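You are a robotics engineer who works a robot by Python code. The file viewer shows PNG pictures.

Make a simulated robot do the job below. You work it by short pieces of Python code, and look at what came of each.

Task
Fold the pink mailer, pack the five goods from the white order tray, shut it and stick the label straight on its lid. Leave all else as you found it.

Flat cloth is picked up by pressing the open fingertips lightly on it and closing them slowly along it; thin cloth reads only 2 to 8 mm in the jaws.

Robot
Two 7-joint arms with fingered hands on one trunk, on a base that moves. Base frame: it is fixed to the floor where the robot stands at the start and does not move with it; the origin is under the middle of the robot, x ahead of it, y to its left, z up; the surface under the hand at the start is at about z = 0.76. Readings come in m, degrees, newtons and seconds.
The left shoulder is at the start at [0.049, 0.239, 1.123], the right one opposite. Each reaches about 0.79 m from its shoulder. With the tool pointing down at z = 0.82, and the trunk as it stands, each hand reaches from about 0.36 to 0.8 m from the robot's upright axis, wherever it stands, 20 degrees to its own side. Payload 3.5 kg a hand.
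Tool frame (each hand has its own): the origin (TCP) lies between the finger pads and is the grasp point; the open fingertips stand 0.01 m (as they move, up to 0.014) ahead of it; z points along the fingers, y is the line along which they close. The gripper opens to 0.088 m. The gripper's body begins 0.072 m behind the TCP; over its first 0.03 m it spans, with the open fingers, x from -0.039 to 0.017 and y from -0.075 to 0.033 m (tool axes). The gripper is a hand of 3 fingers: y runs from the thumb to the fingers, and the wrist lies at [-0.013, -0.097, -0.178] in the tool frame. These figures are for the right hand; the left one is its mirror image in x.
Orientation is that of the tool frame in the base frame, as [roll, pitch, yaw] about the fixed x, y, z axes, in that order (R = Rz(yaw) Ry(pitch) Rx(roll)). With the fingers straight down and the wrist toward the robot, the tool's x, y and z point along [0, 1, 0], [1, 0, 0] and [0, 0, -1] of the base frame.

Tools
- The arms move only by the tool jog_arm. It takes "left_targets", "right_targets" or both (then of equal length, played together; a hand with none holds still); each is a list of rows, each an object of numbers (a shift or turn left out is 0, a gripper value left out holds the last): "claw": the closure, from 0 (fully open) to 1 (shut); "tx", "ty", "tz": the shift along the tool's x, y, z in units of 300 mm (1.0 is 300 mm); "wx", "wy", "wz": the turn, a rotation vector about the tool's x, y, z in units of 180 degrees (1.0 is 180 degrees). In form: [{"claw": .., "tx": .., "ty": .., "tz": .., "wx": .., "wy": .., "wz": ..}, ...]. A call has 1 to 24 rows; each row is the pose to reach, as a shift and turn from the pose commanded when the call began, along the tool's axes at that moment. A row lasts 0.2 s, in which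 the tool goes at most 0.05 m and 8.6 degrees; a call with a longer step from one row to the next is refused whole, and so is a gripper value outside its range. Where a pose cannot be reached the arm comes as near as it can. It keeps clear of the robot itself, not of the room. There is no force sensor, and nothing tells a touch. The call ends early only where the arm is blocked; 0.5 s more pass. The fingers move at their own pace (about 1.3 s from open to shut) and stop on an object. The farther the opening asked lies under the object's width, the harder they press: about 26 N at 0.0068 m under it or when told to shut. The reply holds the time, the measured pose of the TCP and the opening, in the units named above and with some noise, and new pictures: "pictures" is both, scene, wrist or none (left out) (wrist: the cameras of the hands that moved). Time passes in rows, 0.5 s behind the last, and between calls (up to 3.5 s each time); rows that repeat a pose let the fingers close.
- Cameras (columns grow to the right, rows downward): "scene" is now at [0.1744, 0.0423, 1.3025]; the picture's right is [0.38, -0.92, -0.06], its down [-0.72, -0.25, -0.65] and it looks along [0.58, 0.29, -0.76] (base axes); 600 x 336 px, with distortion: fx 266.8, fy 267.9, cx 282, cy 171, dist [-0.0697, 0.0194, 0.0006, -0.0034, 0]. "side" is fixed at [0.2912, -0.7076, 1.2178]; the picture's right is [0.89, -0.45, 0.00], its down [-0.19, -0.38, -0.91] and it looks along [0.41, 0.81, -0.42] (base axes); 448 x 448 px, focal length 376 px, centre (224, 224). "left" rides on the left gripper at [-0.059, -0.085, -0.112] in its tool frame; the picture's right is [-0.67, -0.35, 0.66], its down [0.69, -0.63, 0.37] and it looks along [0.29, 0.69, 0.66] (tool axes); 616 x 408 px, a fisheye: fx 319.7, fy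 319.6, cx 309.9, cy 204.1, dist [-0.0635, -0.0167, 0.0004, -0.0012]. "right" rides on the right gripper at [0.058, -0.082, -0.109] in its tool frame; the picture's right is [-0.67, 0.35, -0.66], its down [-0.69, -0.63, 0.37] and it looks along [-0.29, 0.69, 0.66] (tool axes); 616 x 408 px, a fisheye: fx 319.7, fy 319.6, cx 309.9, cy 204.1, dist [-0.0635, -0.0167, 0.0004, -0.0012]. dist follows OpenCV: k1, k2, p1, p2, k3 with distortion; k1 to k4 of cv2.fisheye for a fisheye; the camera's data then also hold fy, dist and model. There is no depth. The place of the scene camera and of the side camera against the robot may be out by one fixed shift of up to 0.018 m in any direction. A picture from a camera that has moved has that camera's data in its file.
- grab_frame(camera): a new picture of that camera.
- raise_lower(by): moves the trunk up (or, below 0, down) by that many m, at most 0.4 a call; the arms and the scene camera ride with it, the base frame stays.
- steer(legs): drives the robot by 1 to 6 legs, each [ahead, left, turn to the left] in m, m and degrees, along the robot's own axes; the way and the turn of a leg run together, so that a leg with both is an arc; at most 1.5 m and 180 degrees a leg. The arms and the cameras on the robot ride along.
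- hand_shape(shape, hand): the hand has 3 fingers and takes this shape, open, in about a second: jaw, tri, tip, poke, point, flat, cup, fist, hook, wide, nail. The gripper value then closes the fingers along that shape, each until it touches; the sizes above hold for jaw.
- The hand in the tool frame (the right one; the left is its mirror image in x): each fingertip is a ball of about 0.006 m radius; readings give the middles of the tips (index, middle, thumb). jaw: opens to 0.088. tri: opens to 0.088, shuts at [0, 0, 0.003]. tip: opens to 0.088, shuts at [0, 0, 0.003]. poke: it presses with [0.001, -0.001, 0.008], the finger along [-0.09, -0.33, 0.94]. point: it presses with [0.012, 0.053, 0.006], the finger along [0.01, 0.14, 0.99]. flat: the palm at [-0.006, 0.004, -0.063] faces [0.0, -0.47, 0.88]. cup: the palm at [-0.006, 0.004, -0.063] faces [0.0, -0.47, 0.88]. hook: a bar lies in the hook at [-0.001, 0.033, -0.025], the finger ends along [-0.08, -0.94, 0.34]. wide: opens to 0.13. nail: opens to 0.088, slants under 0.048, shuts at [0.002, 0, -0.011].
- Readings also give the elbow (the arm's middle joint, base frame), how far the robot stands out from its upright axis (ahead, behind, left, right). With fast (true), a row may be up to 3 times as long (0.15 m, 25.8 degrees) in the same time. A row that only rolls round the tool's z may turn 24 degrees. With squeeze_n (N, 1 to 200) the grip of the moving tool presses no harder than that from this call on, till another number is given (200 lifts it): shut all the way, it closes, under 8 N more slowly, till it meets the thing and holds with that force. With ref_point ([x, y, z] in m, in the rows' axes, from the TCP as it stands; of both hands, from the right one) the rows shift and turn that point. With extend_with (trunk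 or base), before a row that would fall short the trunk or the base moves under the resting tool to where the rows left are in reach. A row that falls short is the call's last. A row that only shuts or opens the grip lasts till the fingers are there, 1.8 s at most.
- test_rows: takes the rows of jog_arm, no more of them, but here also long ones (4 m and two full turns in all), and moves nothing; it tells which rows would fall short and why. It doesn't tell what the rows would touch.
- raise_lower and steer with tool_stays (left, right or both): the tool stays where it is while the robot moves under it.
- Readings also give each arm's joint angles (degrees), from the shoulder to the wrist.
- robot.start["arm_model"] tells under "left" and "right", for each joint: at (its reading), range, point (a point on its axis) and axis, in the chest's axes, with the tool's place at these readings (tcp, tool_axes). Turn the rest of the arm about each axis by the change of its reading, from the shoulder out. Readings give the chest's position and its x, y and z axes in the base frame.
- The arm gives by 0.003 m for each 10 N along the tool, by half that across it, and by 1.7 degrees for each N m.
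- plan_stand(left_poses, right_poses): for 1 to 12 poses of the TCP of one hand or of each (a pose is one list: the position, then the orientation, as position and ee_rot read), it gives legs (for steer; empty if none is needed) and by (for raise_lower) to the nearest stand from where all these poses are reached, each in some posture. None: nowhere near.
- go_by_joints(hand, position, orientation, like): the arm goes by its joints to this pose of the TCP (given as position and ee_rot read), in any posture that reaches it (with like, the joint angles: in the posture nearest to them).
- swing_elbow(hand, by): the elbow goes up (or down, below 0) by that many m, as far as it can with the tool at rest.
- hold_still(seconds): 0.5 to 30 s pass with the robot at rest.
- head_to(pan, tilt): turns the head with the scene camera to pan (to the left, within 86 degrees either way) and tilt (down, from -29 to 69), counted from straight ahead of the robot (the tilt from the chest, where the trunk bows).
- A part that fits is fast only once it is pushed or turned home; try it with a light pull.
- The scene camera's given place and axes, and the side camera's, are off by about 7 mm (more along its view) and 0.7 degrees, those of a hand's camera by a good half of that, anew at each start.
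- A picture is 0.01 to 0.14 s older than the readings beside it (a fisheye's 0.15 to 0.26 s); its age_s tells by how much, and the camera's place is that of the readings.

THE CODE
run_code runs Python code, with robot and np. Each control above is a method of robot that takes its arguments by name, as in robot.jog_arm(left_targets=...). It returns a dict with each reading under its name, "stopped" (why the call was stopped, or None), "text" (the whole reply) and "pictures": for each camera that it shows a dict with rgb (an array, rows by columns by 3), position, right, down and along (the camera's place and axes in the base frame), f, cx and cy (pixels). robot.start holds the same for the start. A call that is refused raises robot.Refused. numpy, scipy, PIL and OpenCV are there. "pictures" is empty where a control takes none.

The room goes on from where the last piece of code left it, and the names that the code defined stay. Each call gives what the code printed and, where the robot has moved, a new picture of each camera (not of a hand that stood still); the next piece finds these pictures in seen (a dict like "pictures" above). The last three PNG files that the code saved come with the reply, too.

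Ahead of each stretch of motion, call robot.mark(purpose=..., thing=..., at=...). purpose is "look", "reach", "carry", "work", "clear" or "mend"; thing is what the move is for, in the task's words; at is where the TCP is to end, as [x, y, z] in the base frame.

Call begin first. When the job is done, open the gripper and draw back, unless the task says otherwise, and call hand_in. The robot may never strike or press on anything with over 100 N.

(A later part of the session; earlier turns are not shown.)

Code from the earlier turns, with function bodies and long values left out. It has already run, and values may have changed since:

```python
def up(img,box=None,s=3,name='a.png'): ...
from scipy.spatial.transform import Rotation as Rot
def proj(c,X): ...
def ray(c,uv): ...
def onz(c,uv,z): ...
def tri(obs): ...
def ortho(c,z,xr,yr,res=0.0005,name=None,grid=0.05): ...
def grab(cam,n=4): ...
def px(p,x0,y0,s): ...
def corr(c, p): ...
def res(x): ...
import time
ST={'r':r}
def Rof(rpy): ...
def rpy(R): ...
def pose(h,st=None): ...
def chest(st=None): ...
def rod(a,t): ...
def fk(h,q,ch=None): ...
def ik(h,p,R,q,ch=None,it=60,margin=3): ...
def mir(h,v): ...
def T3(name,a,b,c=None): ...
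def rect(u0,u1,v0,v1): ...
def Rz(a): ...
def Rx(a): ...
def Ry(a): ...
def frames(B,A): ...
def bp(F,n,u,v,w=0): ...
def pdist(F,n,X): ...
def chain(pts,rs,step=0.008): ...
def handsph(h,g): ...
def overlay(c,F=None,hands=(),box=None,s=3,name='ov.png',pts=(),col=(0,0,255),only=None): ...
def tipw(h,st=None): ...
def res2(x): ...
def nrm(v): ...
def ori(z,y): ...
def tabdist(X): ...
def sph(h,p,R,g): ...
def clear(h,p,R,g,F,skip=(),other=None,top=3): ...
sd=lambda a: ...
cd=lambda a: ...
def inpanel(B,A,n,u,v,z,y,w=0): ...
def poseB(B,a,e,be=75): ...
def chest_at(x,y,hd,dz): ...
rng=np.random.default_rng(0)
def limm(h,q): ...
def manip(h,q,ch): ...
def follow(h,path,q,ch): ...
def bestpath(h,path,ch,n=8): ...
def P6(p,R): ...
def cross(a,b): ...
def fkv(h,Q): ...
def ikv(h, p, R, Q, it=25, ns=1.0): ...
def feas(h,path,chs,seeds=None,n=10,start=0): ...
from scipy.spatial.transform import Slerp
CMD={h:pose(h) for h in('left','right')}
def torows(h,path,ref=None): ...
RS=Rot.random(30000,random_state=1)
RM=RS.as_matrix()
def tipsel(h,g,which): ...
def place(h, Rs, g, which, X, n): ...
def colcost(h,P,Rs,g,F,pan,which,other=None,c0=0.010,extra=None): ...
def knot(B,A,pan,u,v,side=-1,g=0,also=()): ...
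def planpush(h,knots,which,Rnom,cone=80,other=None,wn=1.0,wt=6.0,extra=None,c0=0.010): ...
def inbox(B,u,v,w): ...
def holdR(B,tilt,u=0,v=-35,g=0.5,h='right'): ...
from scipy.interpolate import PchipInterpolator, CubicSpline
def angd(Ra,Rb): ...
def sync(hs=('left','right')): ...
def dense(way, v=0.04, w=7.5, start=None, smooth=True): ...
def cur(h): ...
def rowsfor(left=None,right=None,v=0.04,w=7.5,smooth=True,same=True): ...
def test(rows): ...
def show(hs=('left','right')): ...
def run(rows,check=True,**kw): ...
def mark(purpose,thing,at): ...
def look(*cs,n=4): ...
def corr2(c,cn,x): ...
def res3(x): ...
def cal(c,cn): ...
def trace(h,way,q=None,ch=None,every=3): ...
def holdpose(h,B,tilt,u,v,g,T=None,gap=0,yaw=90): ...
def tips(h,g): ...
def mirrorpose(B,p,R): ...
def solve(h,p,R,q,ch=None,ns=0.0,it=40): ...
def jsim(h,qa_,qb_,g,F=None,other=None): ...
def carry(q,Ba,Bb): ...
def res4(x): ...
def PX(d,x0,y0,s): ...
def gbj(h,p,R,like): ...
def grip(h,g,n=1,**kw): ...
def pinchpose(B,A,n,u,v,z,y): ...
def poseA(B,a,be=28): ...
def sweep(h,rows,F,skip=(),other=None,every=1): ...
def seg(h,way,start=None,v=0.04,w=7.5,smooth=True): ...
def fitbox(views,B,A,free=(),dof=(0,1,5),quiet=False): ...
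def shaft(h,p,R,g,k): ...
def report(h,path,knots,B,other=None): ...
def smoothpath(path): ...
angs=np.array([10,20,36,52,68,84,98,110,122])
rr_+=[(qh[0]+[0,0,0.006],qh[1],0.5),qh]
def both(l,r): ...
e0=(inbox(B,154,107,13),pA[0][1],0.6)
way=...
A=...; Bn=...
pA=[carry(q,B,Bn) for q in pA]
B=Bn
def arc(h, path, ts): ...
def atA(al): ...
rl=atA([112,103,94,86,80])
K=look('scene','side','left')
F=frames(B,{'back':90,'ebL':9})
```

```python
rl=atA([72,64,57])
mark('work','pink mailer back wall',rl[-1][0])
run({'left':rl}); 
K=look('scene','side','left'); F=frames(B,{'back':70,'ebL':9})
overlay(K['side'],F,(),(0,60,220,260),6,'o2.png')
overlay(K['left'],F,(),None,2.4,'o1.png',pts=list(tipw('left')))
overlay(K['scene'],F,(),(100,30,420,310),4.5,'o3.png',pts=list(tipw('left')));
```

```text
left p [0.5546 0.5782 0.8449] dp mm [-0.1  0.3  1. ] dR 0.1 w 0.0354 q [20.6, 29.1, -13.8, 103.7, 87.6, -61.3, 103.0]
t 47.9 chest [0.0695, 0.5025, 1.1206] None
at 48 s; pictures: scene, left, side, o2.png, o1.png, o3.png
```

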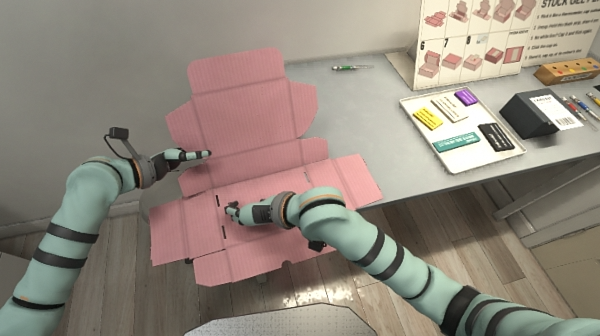

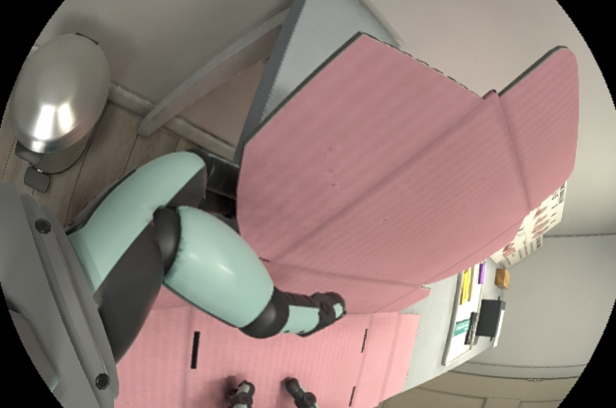

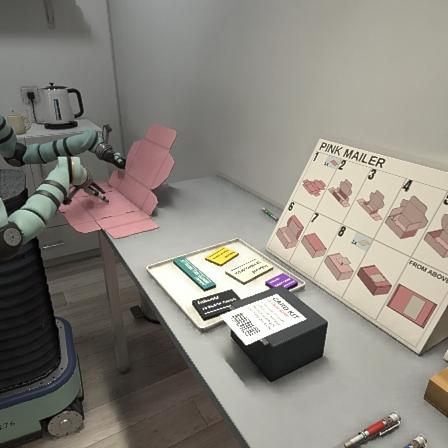

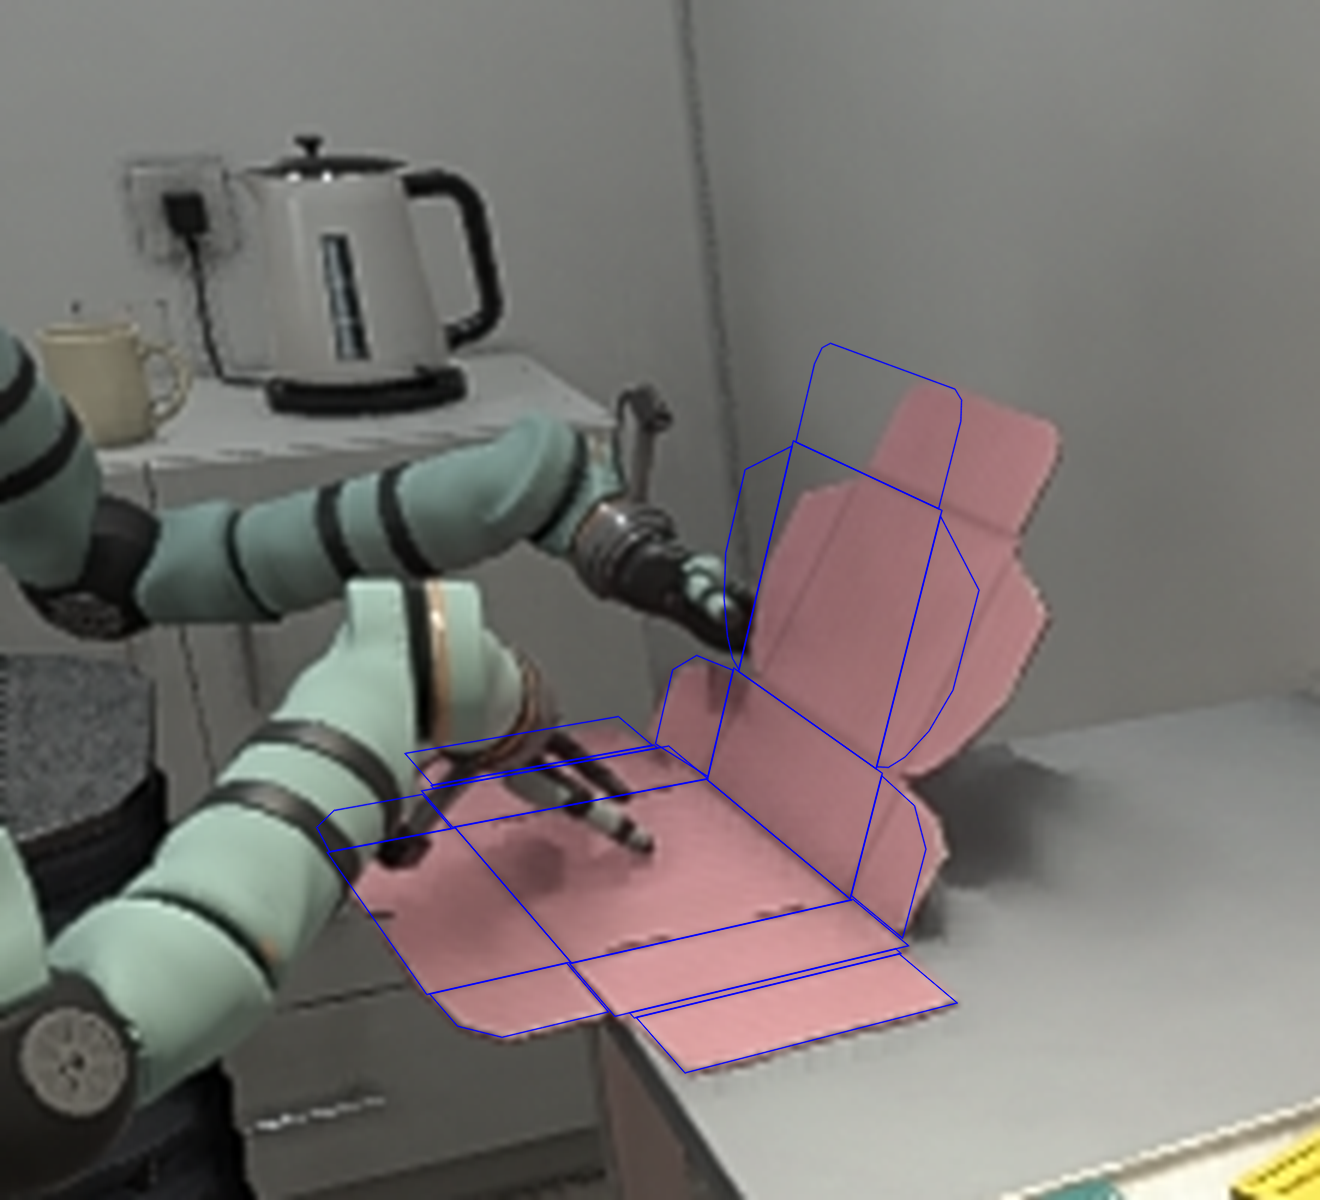

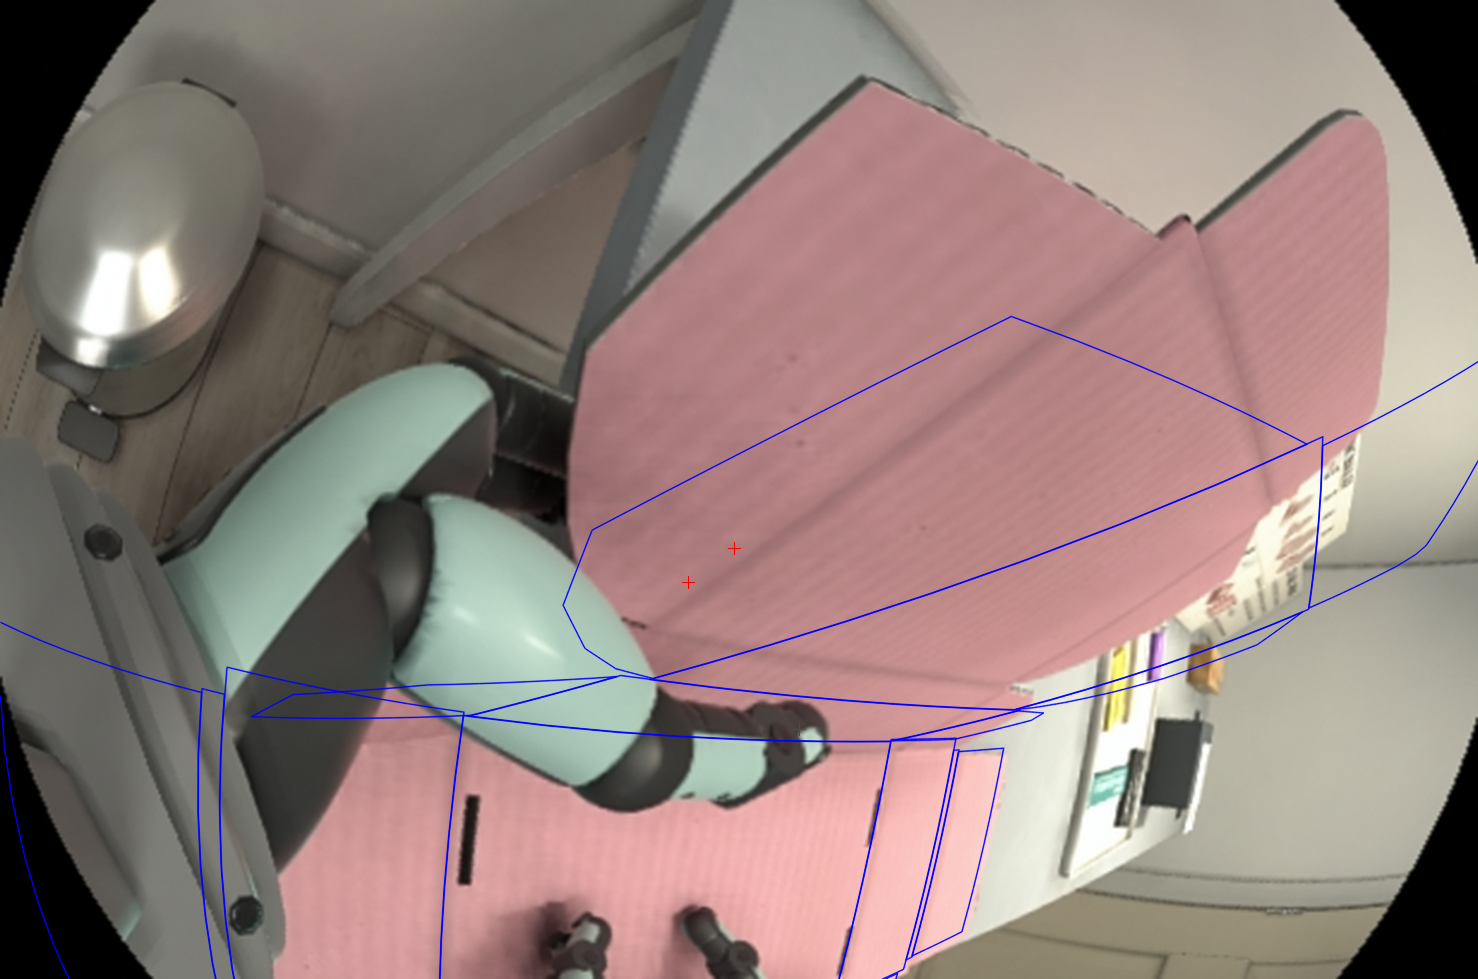

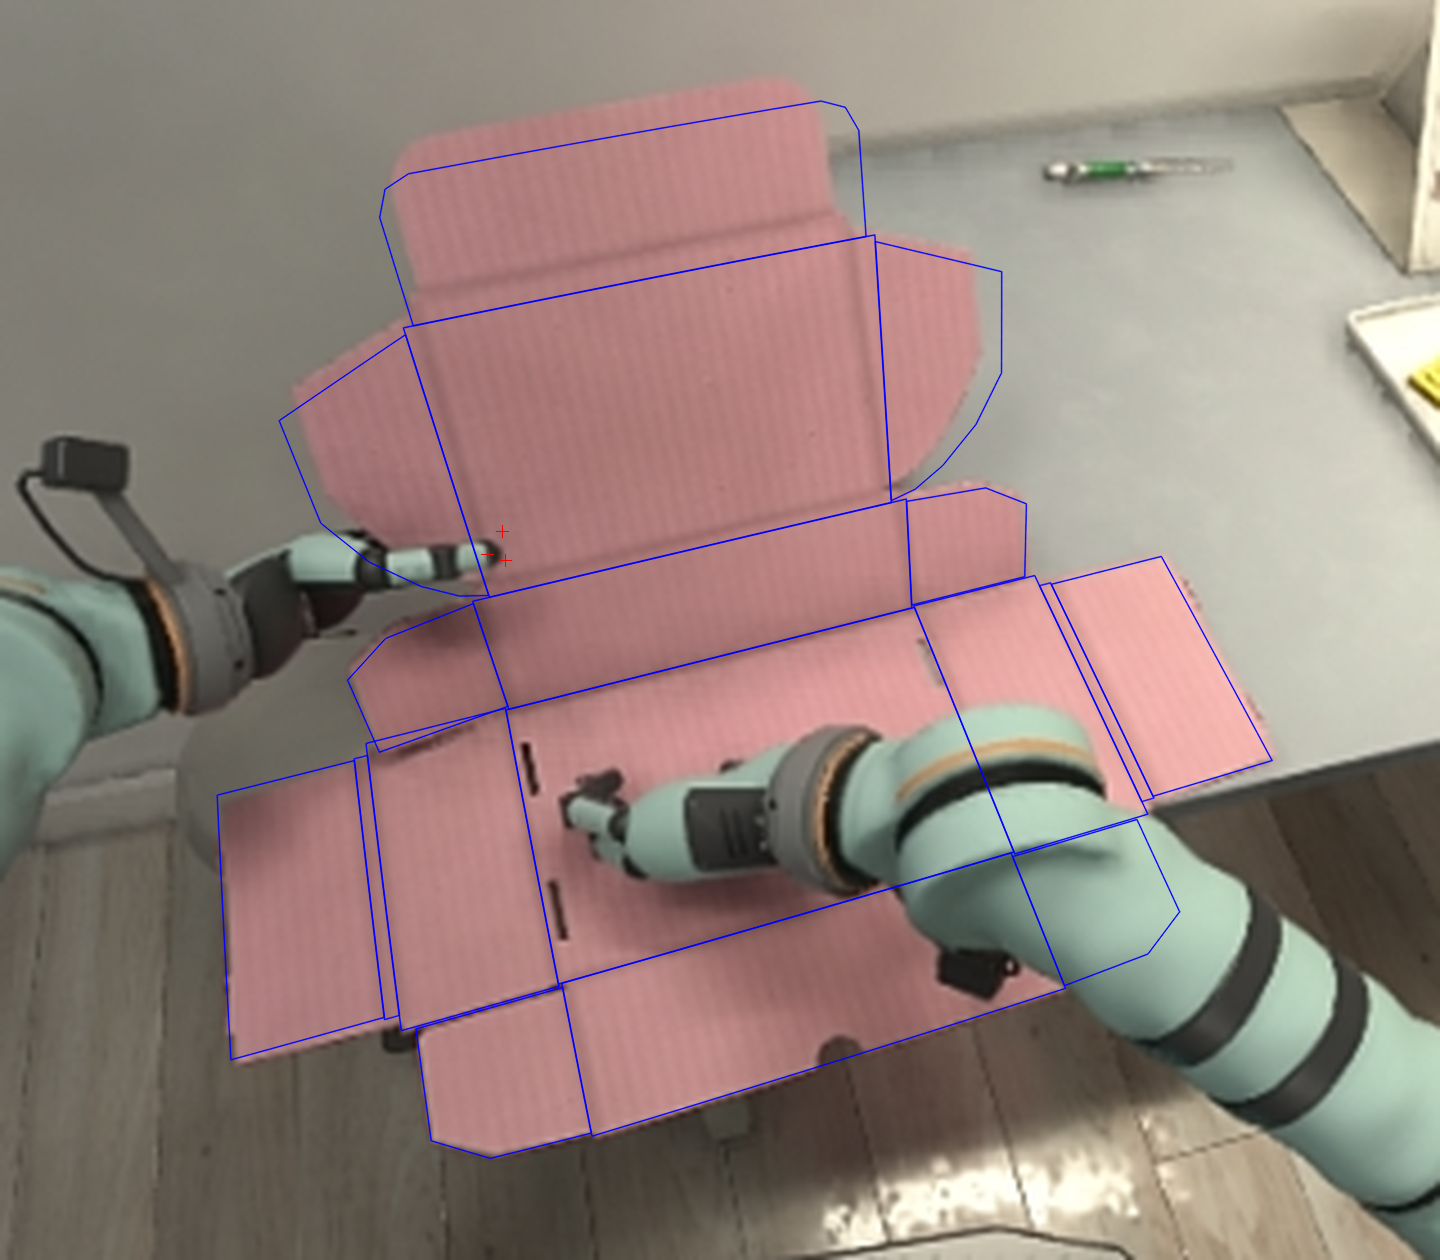

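```python
rl=atA([50,43,36])
mark('work','pink mailer back wall',rl[-1][0])
run({'left':rl}); 
K=look('scene','side','left'); F=frames(B,{'back':50,'ebL':9,'lid':-2})
overlay(K['side'],F,(),(0,60,220,260),6,'o2.png')
overlay(K['left'],F,(),None,2.4,'o1.png',pts=list(tipw('left')))
overlay(K['scene'],F,(),(100,30,420,310),4.5,'o3.png',pts=list(tipw('left')));
```

```text
left p [0.5794 0.5811 0.8231] dp mm [ 0.4 -0.4 -1.8] dR 0.3 w 0.0351 q [27.7, 30.9, -16.5, 91.9, 99.2, -67.4, 109.7]
t 48.9 chest [0.0696, 0.5023, 1.1207] None
at 49 s; pictures: scene, left, side, o2.png, o1.png, o3.png
```

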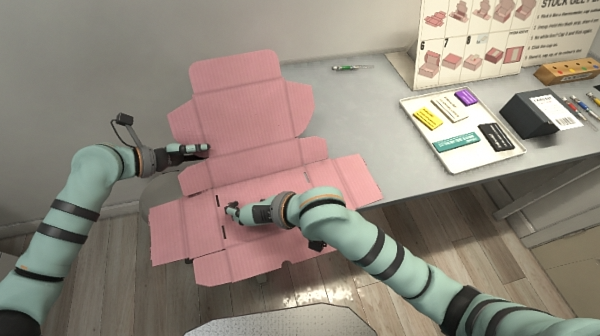

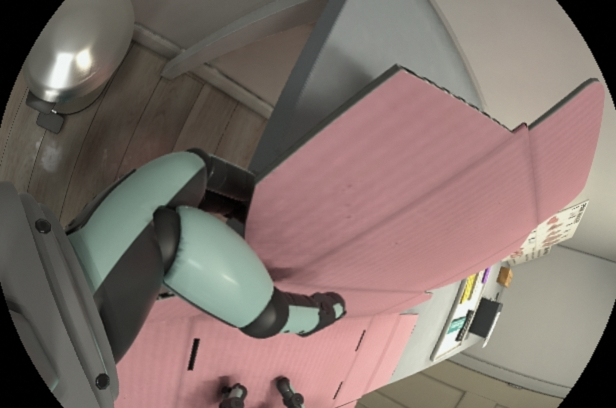

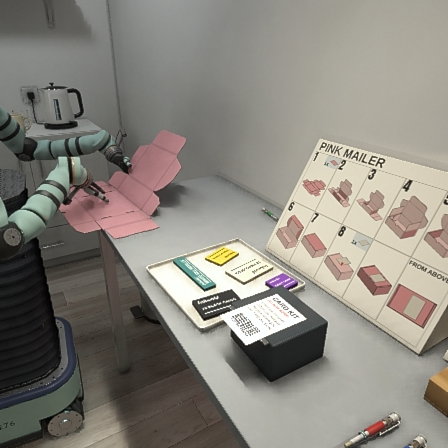

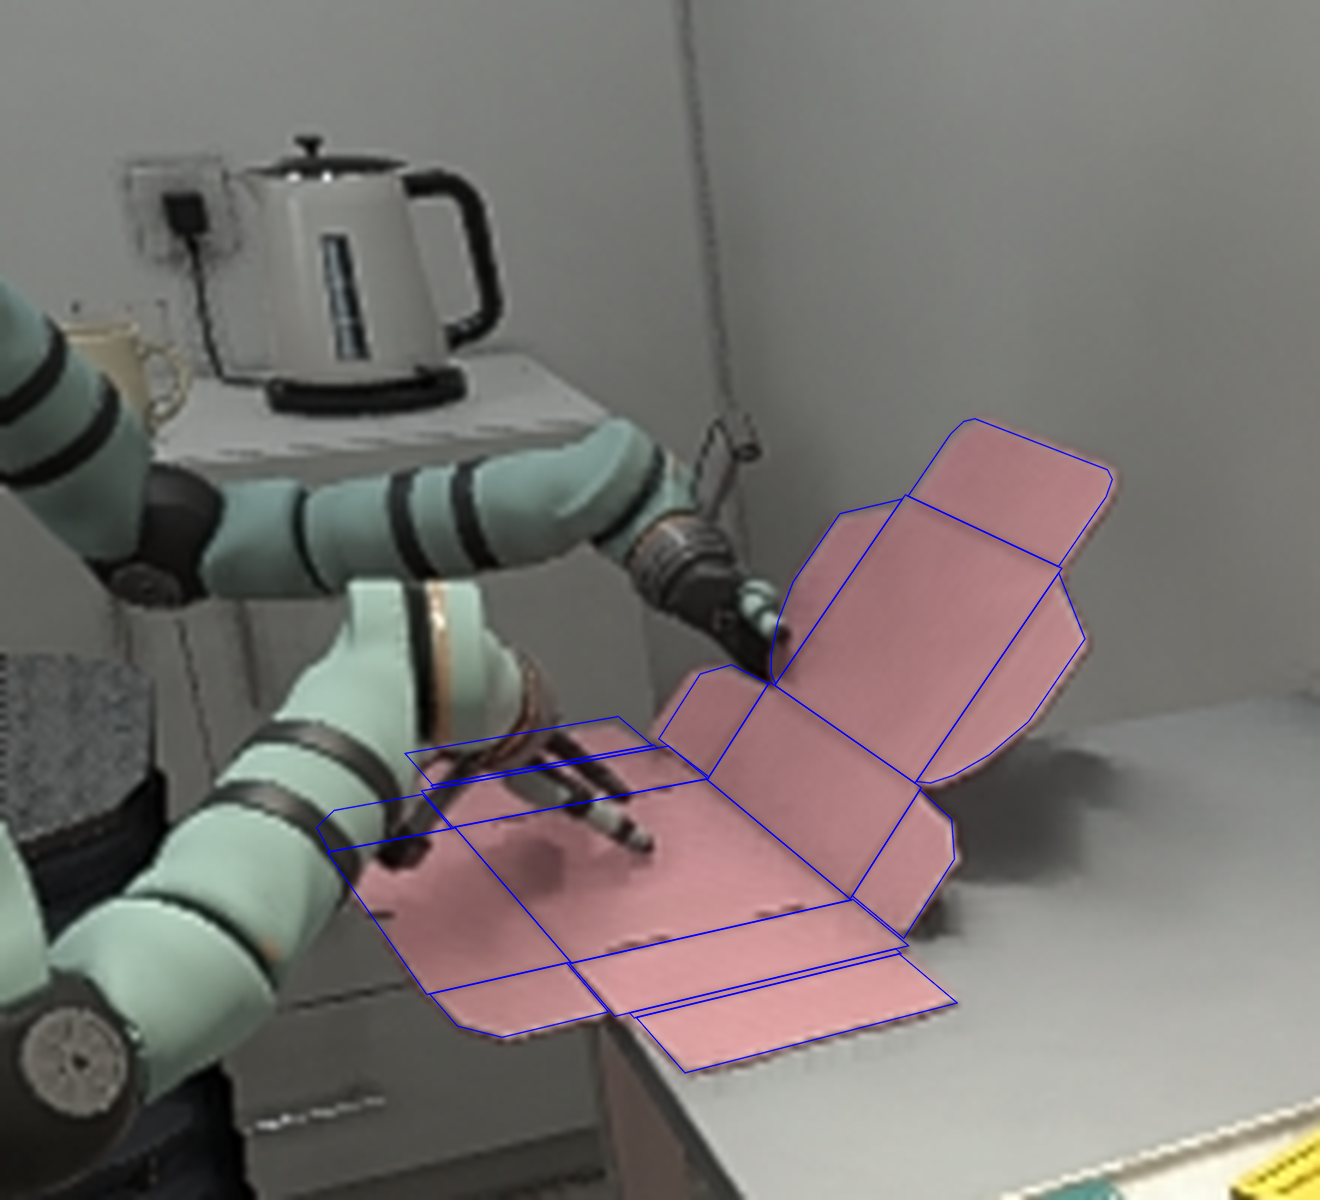

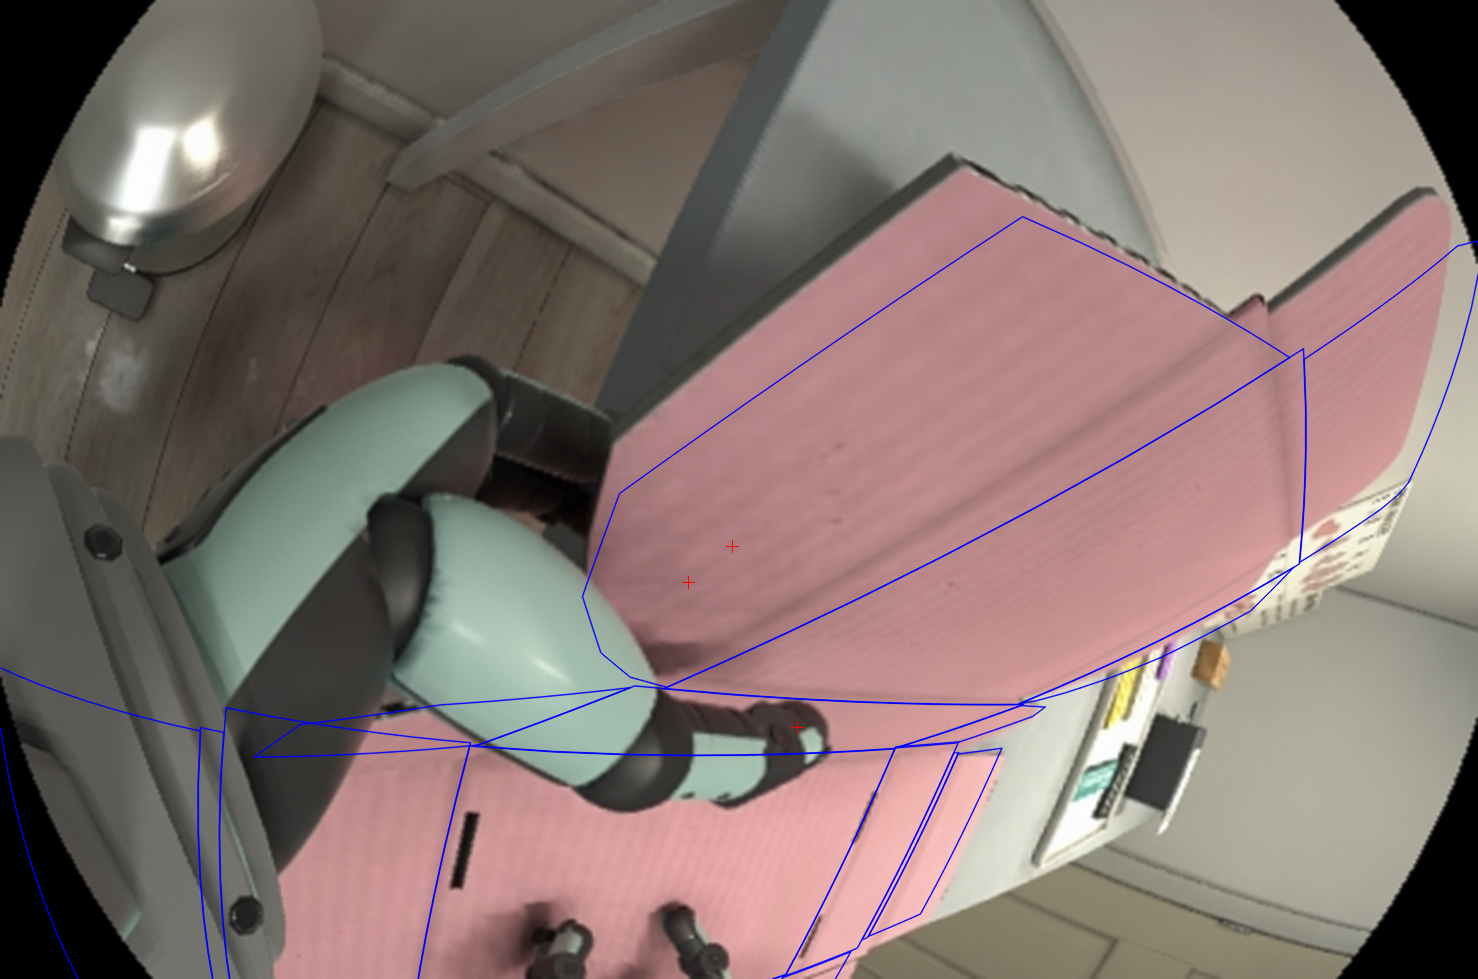

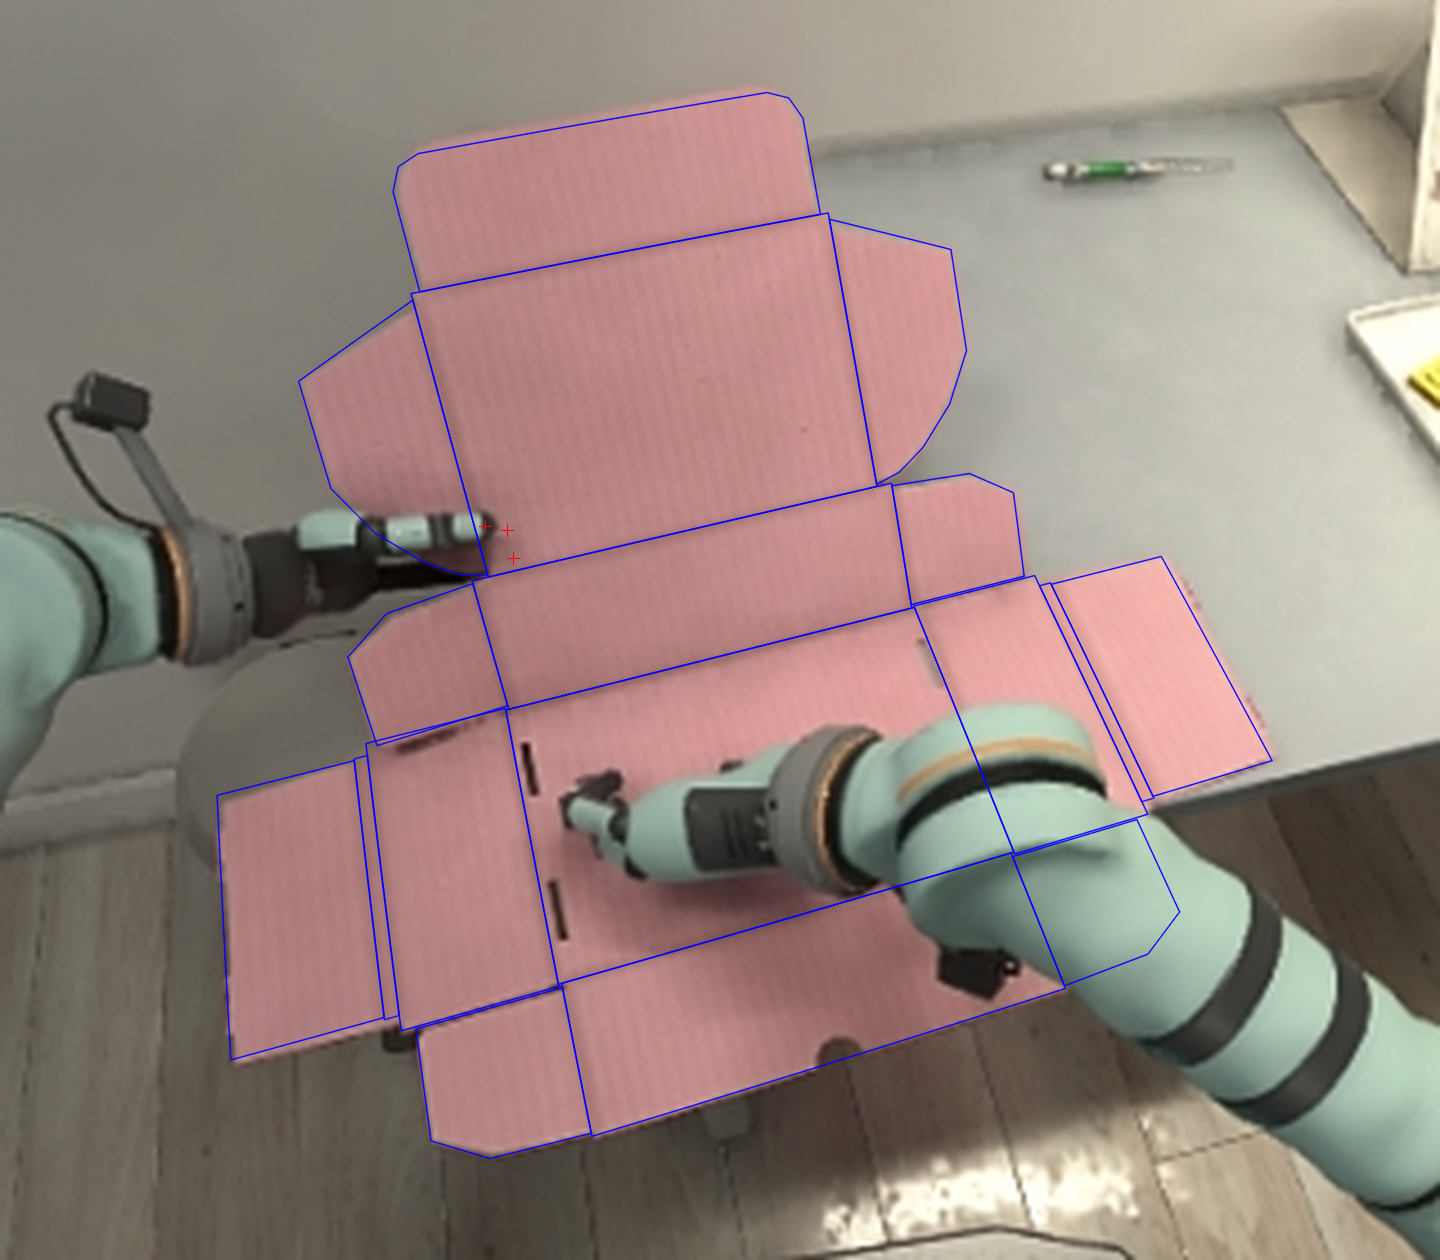

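```python
def planpush(h,knots,which,Rnom,cone=80,other=None,wn=1.0,wt=6.0,extra=None,c0=0.010,keep=600,arm=None):
    n=len(knots)
    if not isinstance(Rnom,list): Rnom=[Rnom]*n
    cone=np.broadcast_to(cone,n); wn=np.broadcast_to(wn,n)
    if isinstance(which,str): which=[which]*n
    ch=chest()
    def cost(i,Rs,RR,seed=None):
        k=knots[i]; P=place(h,Rs,k['g'],which[i],k['X'],k['n'])
        return P,colcost(h,P,Rs,k['g'],k['F'],k['pan'],which[i],other,c0,extra)+wn[i]*(np.degrees((RR*Rot.from_matrix(Rnom[i]).inv()).magnitude())/45)**2
    def armcost(P,Rs):
        Q,e,mg,ps=ikv(h,(P-ch[0])@ch[1],ch[1].T@Rs,np.tile(arm,(len(P),1)),it=22); return np.minimum(e/3,30)+(np.maximum(20-mg,0)/8)**2
    cand=[]
    for i in range(n):
        ang=np.degrees((RS*Rot.from_matrix(Rnom[i]).inv()).magnitude()); I=np.where(ang<cone[i])[0]
        P,c=cost(i,RM[I],RS[I]); o=np.argsort(c)[:keep]; c=c[o]
        if arm is not None: c=c+armcost(P[o],RM[I[o]])
        cand.append((I[o],c))
    Qq=RS.as_quat(); acc=cand[0][1]; back=[]
    for i in range(1,n):
        a=2*np.degrees(np.arccos(np.clip(np.abs(Qq[cand[i][0]]@Qq[cand[i-1][0]].T),0,1))); T=acc[None]+wt*(a/45)**2
        back.append(T.argmin(1)); acc=T.min(1)+cand[i][1]
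    j=acc.argmin(); idx=[j]; tot=acc[j]
    for b in back[::-1]: j=b[j]; idx.append(j)
    Rk=[RM[cand[i][0][j]] for i,j in enumerate(idx[::-1])]
    for sg in [6,5,4,3,3,2,1.5]:
        for i in range(n):
            Rs=np.r_[[Rk[i]],Rot.from_rotvec(rng.normal(0,np.radians(sg),(60,3))).as_matrix()@Rk[i]]; RR=Rot.from_matrix(Rs); P,c=cost(i,Rs,RR)
            if arm is not None: c=c+armcost(P,Rs)
            for j in(i-1,i+1):
                if 0<=j<n: c+=wt*(np.degrees((RR*Rot.from_matrix(Rk[j]).inv()).magnitude())/45)**2
            Rk[i]=Rs[c.argmin()]
    print('plan cost %.1f'%tot)
    return [(place(h,R[None],k['g'],w_,k['X'],k['n'])[0],R,k['g']) for R,k,w_ in zip(Rk,knots,which)]
qh2=holdpose('right',B,5,20,-222,0.7,None,-0.003); HRs=sph('right',*qh2)
print([clear('right',*qh2,frames(B,{'back':a}),skip=('iR','table'),top=1) for a in(50,90,130,172)])
angs2=np.array([52,70,88,104,120,134,148,160,172]); qLn=np.array(ST['r']['left_joint angles'])
t0=time.time()
gs=[0.6,0.5,0.35,0.2,0,0,0,0,0]
k1=[knot(B,{'back':a,'lid':3,'ebL':4},'lid',150,86,g=g_,also=('dL','back','ebL')) for a,g_ in zip(angs2,gs)]
Rn=[atA([52])[0][1]]+[B[1]@ori((0,-0.8,-0.6),(0.8,-0.5,0))]*8
p1=planpush('left',k1,'fing',Rn,other=HRs,wn=[10]+[0.4]*8,cone=[25]+[85]*8,c0=0.007,arm=qLn); report('left',p1,k1,B,HRs)
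k2=[knot(B,{'back':a,'lid':3,'ebL':4},'lid',146,86,g=1,also=('dL','back','ebL')) for a in angs2]
p2=planpush('left',k2,'all',B[1]@ori((-0.2,-0.9,-0.3),(0.8,-0.2,-0.3)),other=HRs,wn=0.4,cone=85,c0=0.007,arm=qLn); report('left',p2,k2,B,HRs); print(time.time()-t0)
```

```text
[[(8.1, 'sR', 'mid')], [(8.1, 'sR', 'mid')], [(7.8, 'ebR', 'mid')], [(8.1, 'sR', 'mid')]]
plan cost 7.1
[110.  92.  74.] z [-0.19 -0.98  0.  ] y [ 0.74 -0.15 -0.66] g0.60 (6.8, 'dL') [(6.9, 'dL', 'palm'), (7.7, 'ebL', 'palm')]
[83. 95. 85.] z [-0.29 -0.96 -0.06] y [ 0.87 -0.23 -0.44] g0.50 (6.6, 'dL') [(6.8, 'dL', 'palm'), (12.9, 'ebL', 'palm')]
[52. 98. 89.] z [-0.35 -0.92 -0.17] y [ 0.92 -0.3  -0.26] g0.35 (7.5, 'dL') [(7.5, 'dL', 'palm'), (17.4, 'ebL', 'palm')]
[ 24. 103.  84.] z [-0.38 -0.89 -0.25] y [ 0.93 -0.37 -0.09] g0.20 (7.0, 'dL') [(10.1, 'dL', 'palm'), (19.1, 'ebL', 'palm')]
[ -2. 111.  73.] z [-0.43 -0.85 -0.3 ] y [ 0.89 -0.46  0.04] g0.00 (7.4, 'dL') [(16.6, 'dL', 'palm'), (19.9, 'ebL', 'palm')]
[-15. 115.  58.] z [-0.49 -0.8  -0.33] y [ 0.81 -0.56  0.15] g0.00 (6.9, 'dL') [(21.2, 'ebL', 'palm'), (27.4, 'dL', 'palm')]
[-23. 121.  44.] z [-0.57 -0.72 -0.39] y [ 0.72 -0.67  0.19] g0.00 (7.5, 'dL') [(25.4, 'ebL', 'palm'), (26.7, 'oL', 'thb')]
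[-26. 126.  30.] z [-0.65 -0.61 -0.46] y [ 0.59 -0.78  0.2 ] g0.00 (7.0, 'dL') [(13.0, 'oL', 'thb'), (18.4, 'sL', 'thb')]
[-27. 130.  20.] z [-0.72 -0.48 -0.51] y [ 0.49 -0.86  0.12] g0.00 (9.3, 'back') [(6.6, 'oL', 'thb'), (8.5, 'sL', 'thb')]
plan cost 1.4
[130.  89.  52.] z [-0.64 -0.75 -0.16] y [ 0.73 -0.52 -0.44] g1.00 (2.4, 'dL') [(21.4, 'dL', 'palm'), (26.5, 'dL', 'cam')]
[112.  89.  68.] z [-0.57 -0.79 -0.24] y [ 0.79 -0.45 -0.42] g1.00 (3.3, 'dL') [(15.5, 'dL', 'cam'), (26.0, 'dL', 'palm')]
[89. 88. 77.] z [-0.51 -0.8  -0.3 ] y [ 0.84 -0.39 -0.38] g1.00 (4.4, 'dL') [(16.1, 'dL', 'cam'), (31.5, 'dL', 'flg')]
[66. 88. 78.] z [-0.47 -0.82 -0.34] y [ 0.87 -0.35 -0.34] g1.00 (5.3, 'dL') [(28.8, 'dL', 'cam'), (34.5, 'dL', 'flg')]
[45. 88. 72.] z [-0.43 -0.83 -0.36] y [ 0.89 -0.34 -0.3 ] g1.00 (6.2, 'dL') [(38.2, 'dL', 'flg'), (41.2, 'ebL', 'palm')]
[28. 88. 63.] z [-0.41 -0.83 -0.38] y [ 0.91 -0.31 -0.28] g1.00 (7.9, 'dL') [(38.4, 'ebL', 'palm'), (42.1, 'dL', 'flg')]
[15. 88. 52.] z [-0.37 -0.84 -0.4 ] y [ 0.92 -0.29 -0.26] g1.00 (7.9, 'back') [(33.8, 'base', 'mid'), (35.4, 'table', 'mid')]
[ 7. 88. 40.] z [-0.35 -0.84 -0.41] y [ 0.93 -0.27 -0.24] g1.00 (5.1, 'back') [(22.5, 'base', 'mid'), (24.1, 'table', 'mid')]
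[ 0. 88. 27.] z [-0.32 -0.84 -0.44] y [ 0.95 -0.25 -0.21] g1.00 (2.3, 'back') [(9.6, 'base', 'mid'), (11.2, 'table', 'mid')]
47.320693492889404
at 49 s; pictures: none, as the robot has not moved
```

```python
qh2=holdpose('right',B,5,20,-220,0.7,None,-0.005); c_=cur('right')
rr_=seg('right',[(c_[0]+[0,-0.01,0.02],c_[1],0.5,0.02),(qh2[0]+[0,0.01,0.03],qh2[1],0.7),(qh2[0]+[0,0,0.008],qh2[1],0.7,0.015),qh2+(0.005,)])
print(sweep('right',{'right':rr_[1:-2]},frames(B,{'back':50})))
def at1(al): return arc('left',p1,np.interp(al,angs2,np.arange(len(angs2))))
rl=seg('left',[atA([44])[0],at1([52])[0]],v=0.015)+at1([61,70,79,88,97,106,114,121])
print(test({'left':rl+at1([134,148,160,172])}))
mark('reach','pink mailer',qh2[0])
if run({'right':rr_}):
    mark('work','pink mailer back wall',at1([170])[0][0])
    run({'left':rl}); show(('right',))
K=look('scene','side'); F=frames(B,{'back':120,'ebL':4,'lid':3})
overlay(K['side'],F,(),(0,60,220,260),6,'o2.png')
overlay(K['scene'],F,(),(100,30,420,310),4.5,'o3.png',pts=list(tipw('left')));
```

```text
[((4.0, 'iR', 'idx'), 8), ((18.4, 'iR', 'idx'), 7), ((19.2, 'base', 'idx'), 0)]
every row is in reach
right p [0.5064 0.2559 0.7732] dp mm [ 1.7 -0.2  7.3] dR 0.3 w 0.0249 q [35.0, 50.8, -26.2, 92.5, 117.9, -92.2, -47.4]
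t 51.8 chest [0.0689, 0.5025, 1.1205] None
left p [0.4412 0.5822 0.8333] dp mm [0.6 0.6 0.1] dR 0.1 w 0.082 q [6.3, 24.9, -7.8, 110.6, 110.0, -67.5, 28.3]
t 54.7 chest [0.0699, 0.5019, 1.1217] None
right p [0.5053 0.2554 0.7718] dp mm [ 0.6 -0.7  5.9] dR 0.3 w 0.0245 q [35.1, 50.7, -26.2, 92.3, 118.0, -92.3, -47.6]
t 54.7 chest [0.0699, 0.5019, 1.1217] None
at 56 s; pictures: scene, right, left, side, o2.png, o3.png
```

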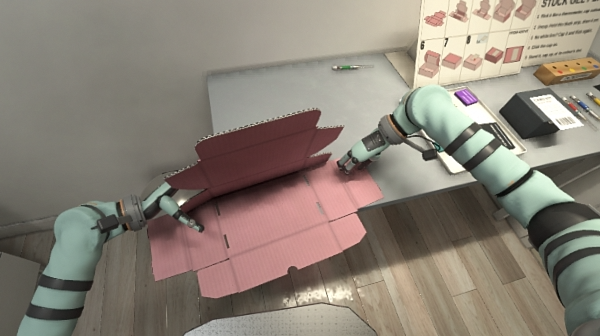

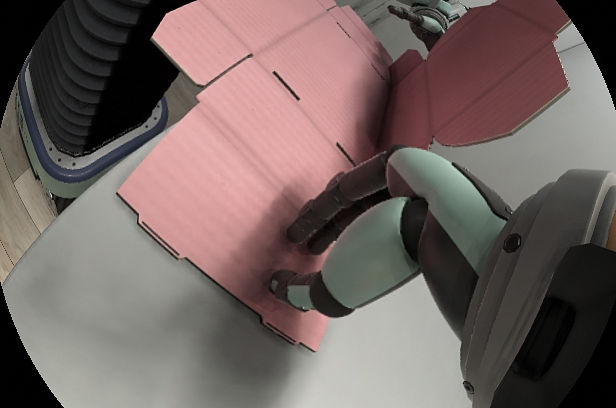

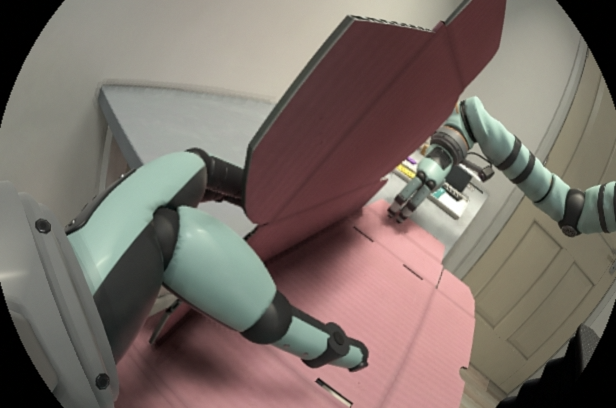

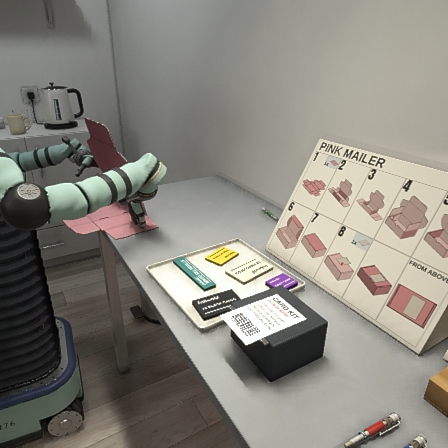

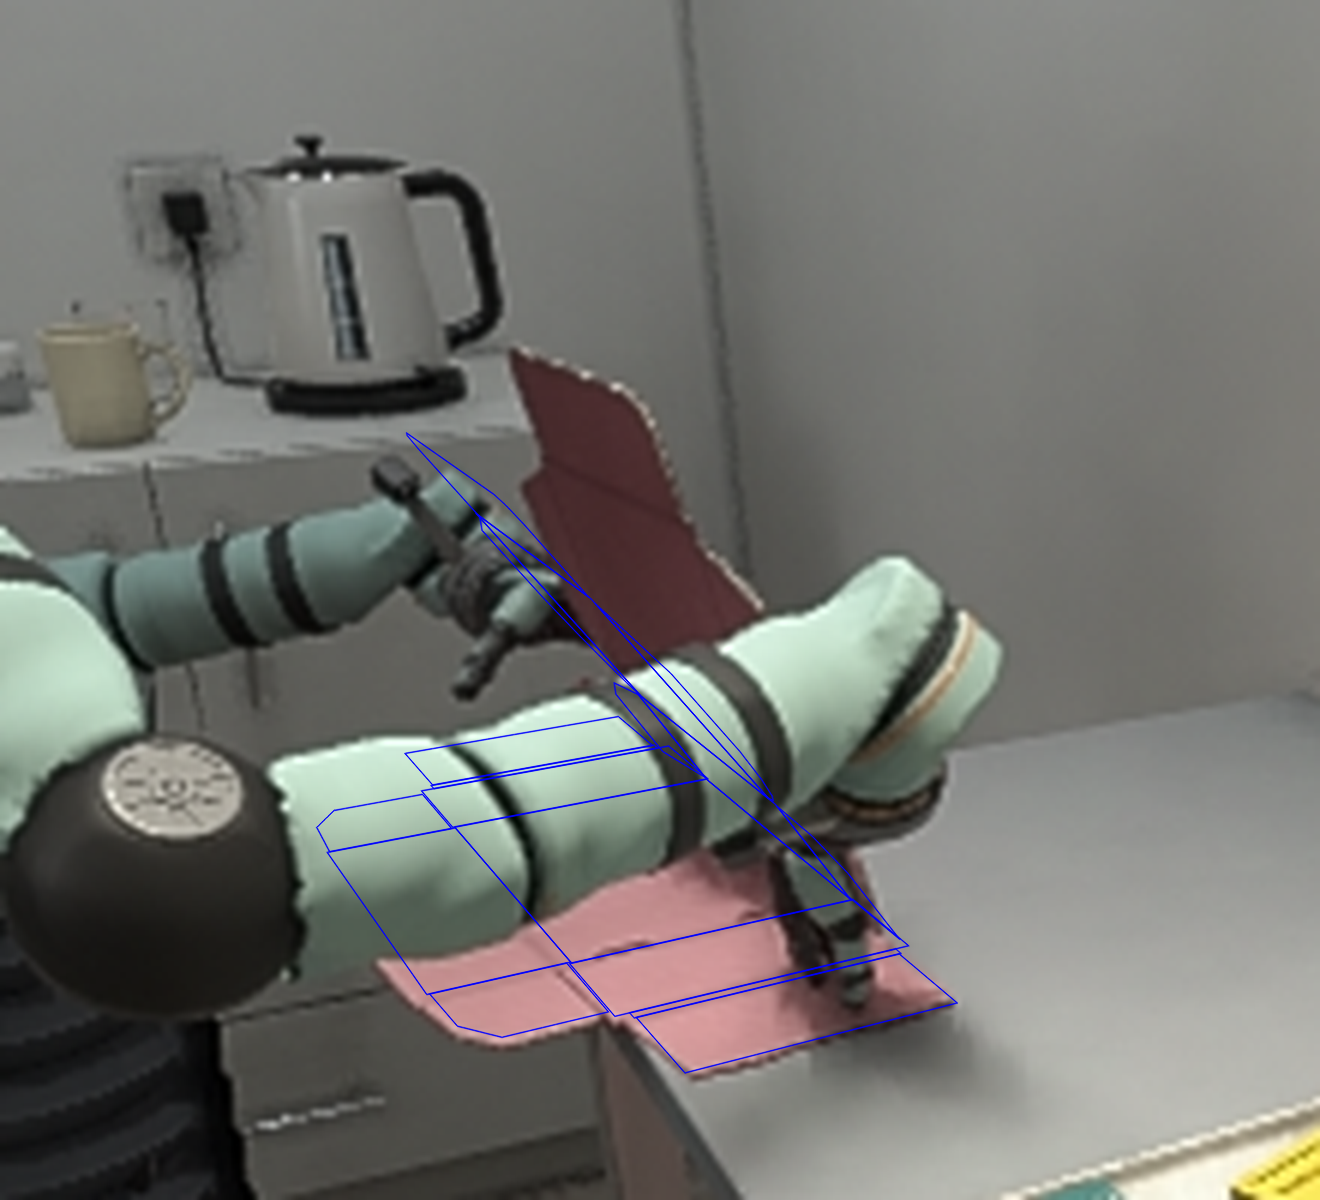

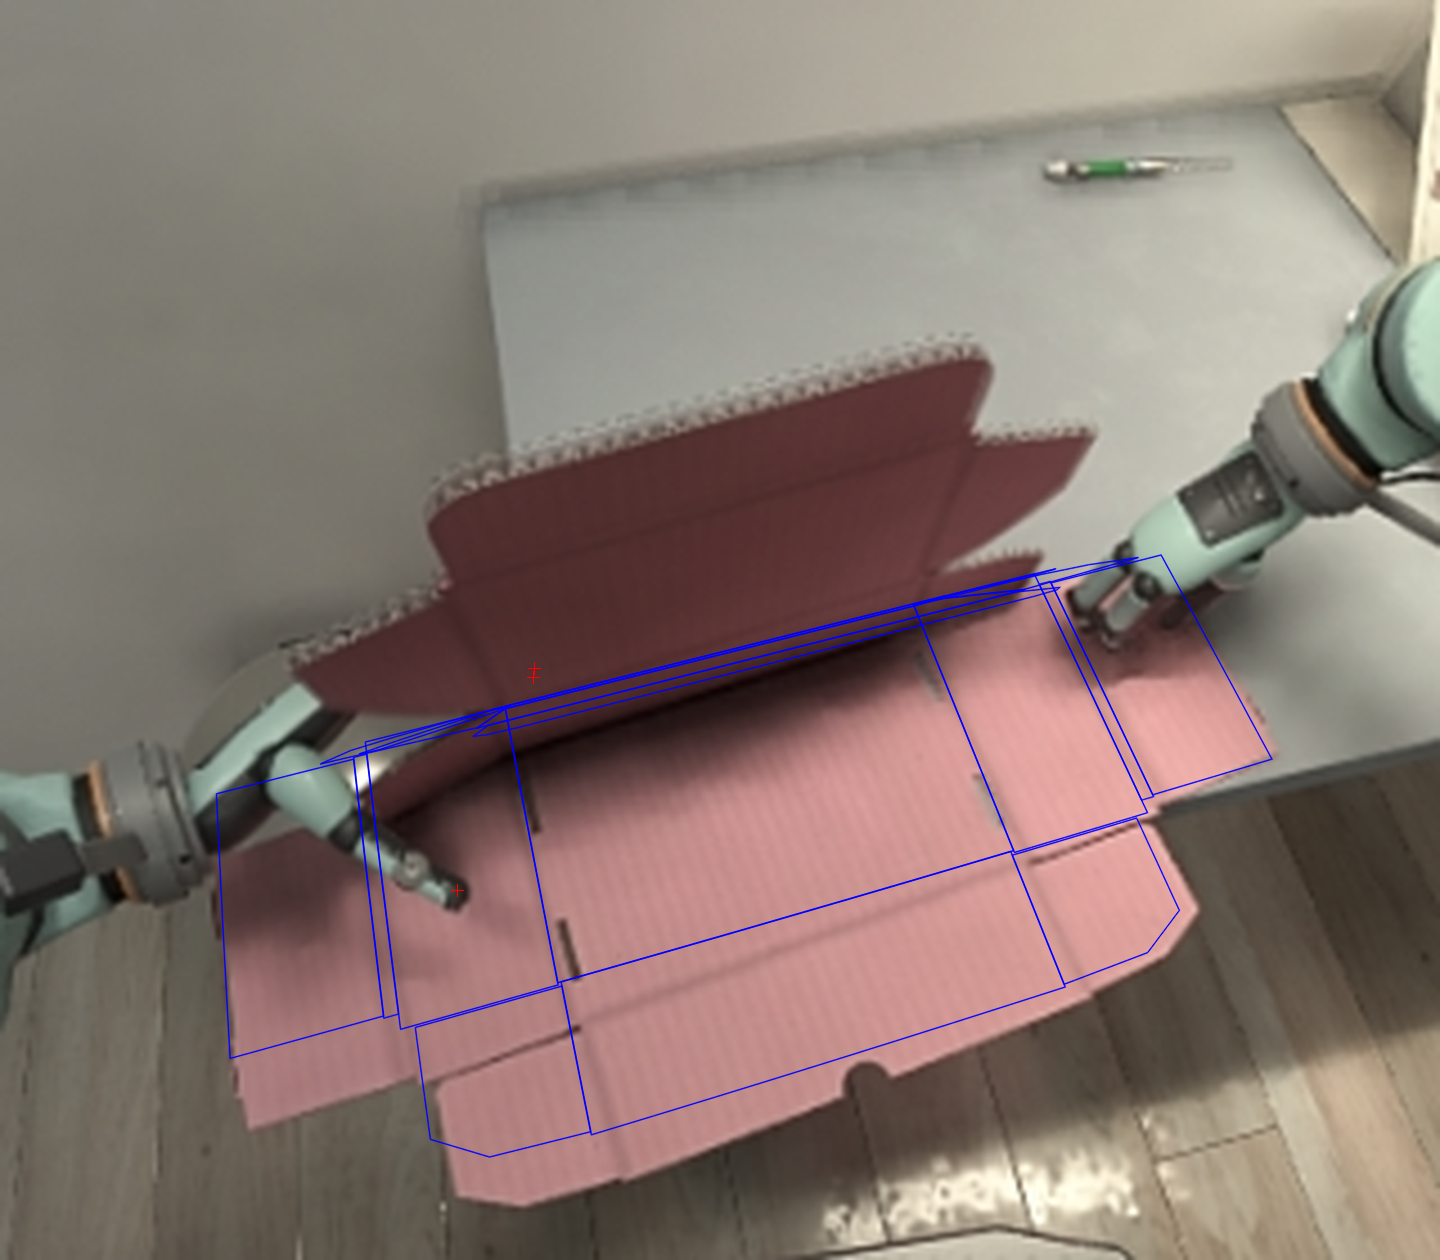

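```python
K=look('scene','side','left',n=1); 
overlay(K['side'],None,(),(0,60,220,260),6,'o2.png')
overlay(K['scene'],None,(),(100,30,420,310),4.5,'o3.png',pts=list(tipw('left')));
```

```text
at 57 s; pictures: o2.png, o3.png
```

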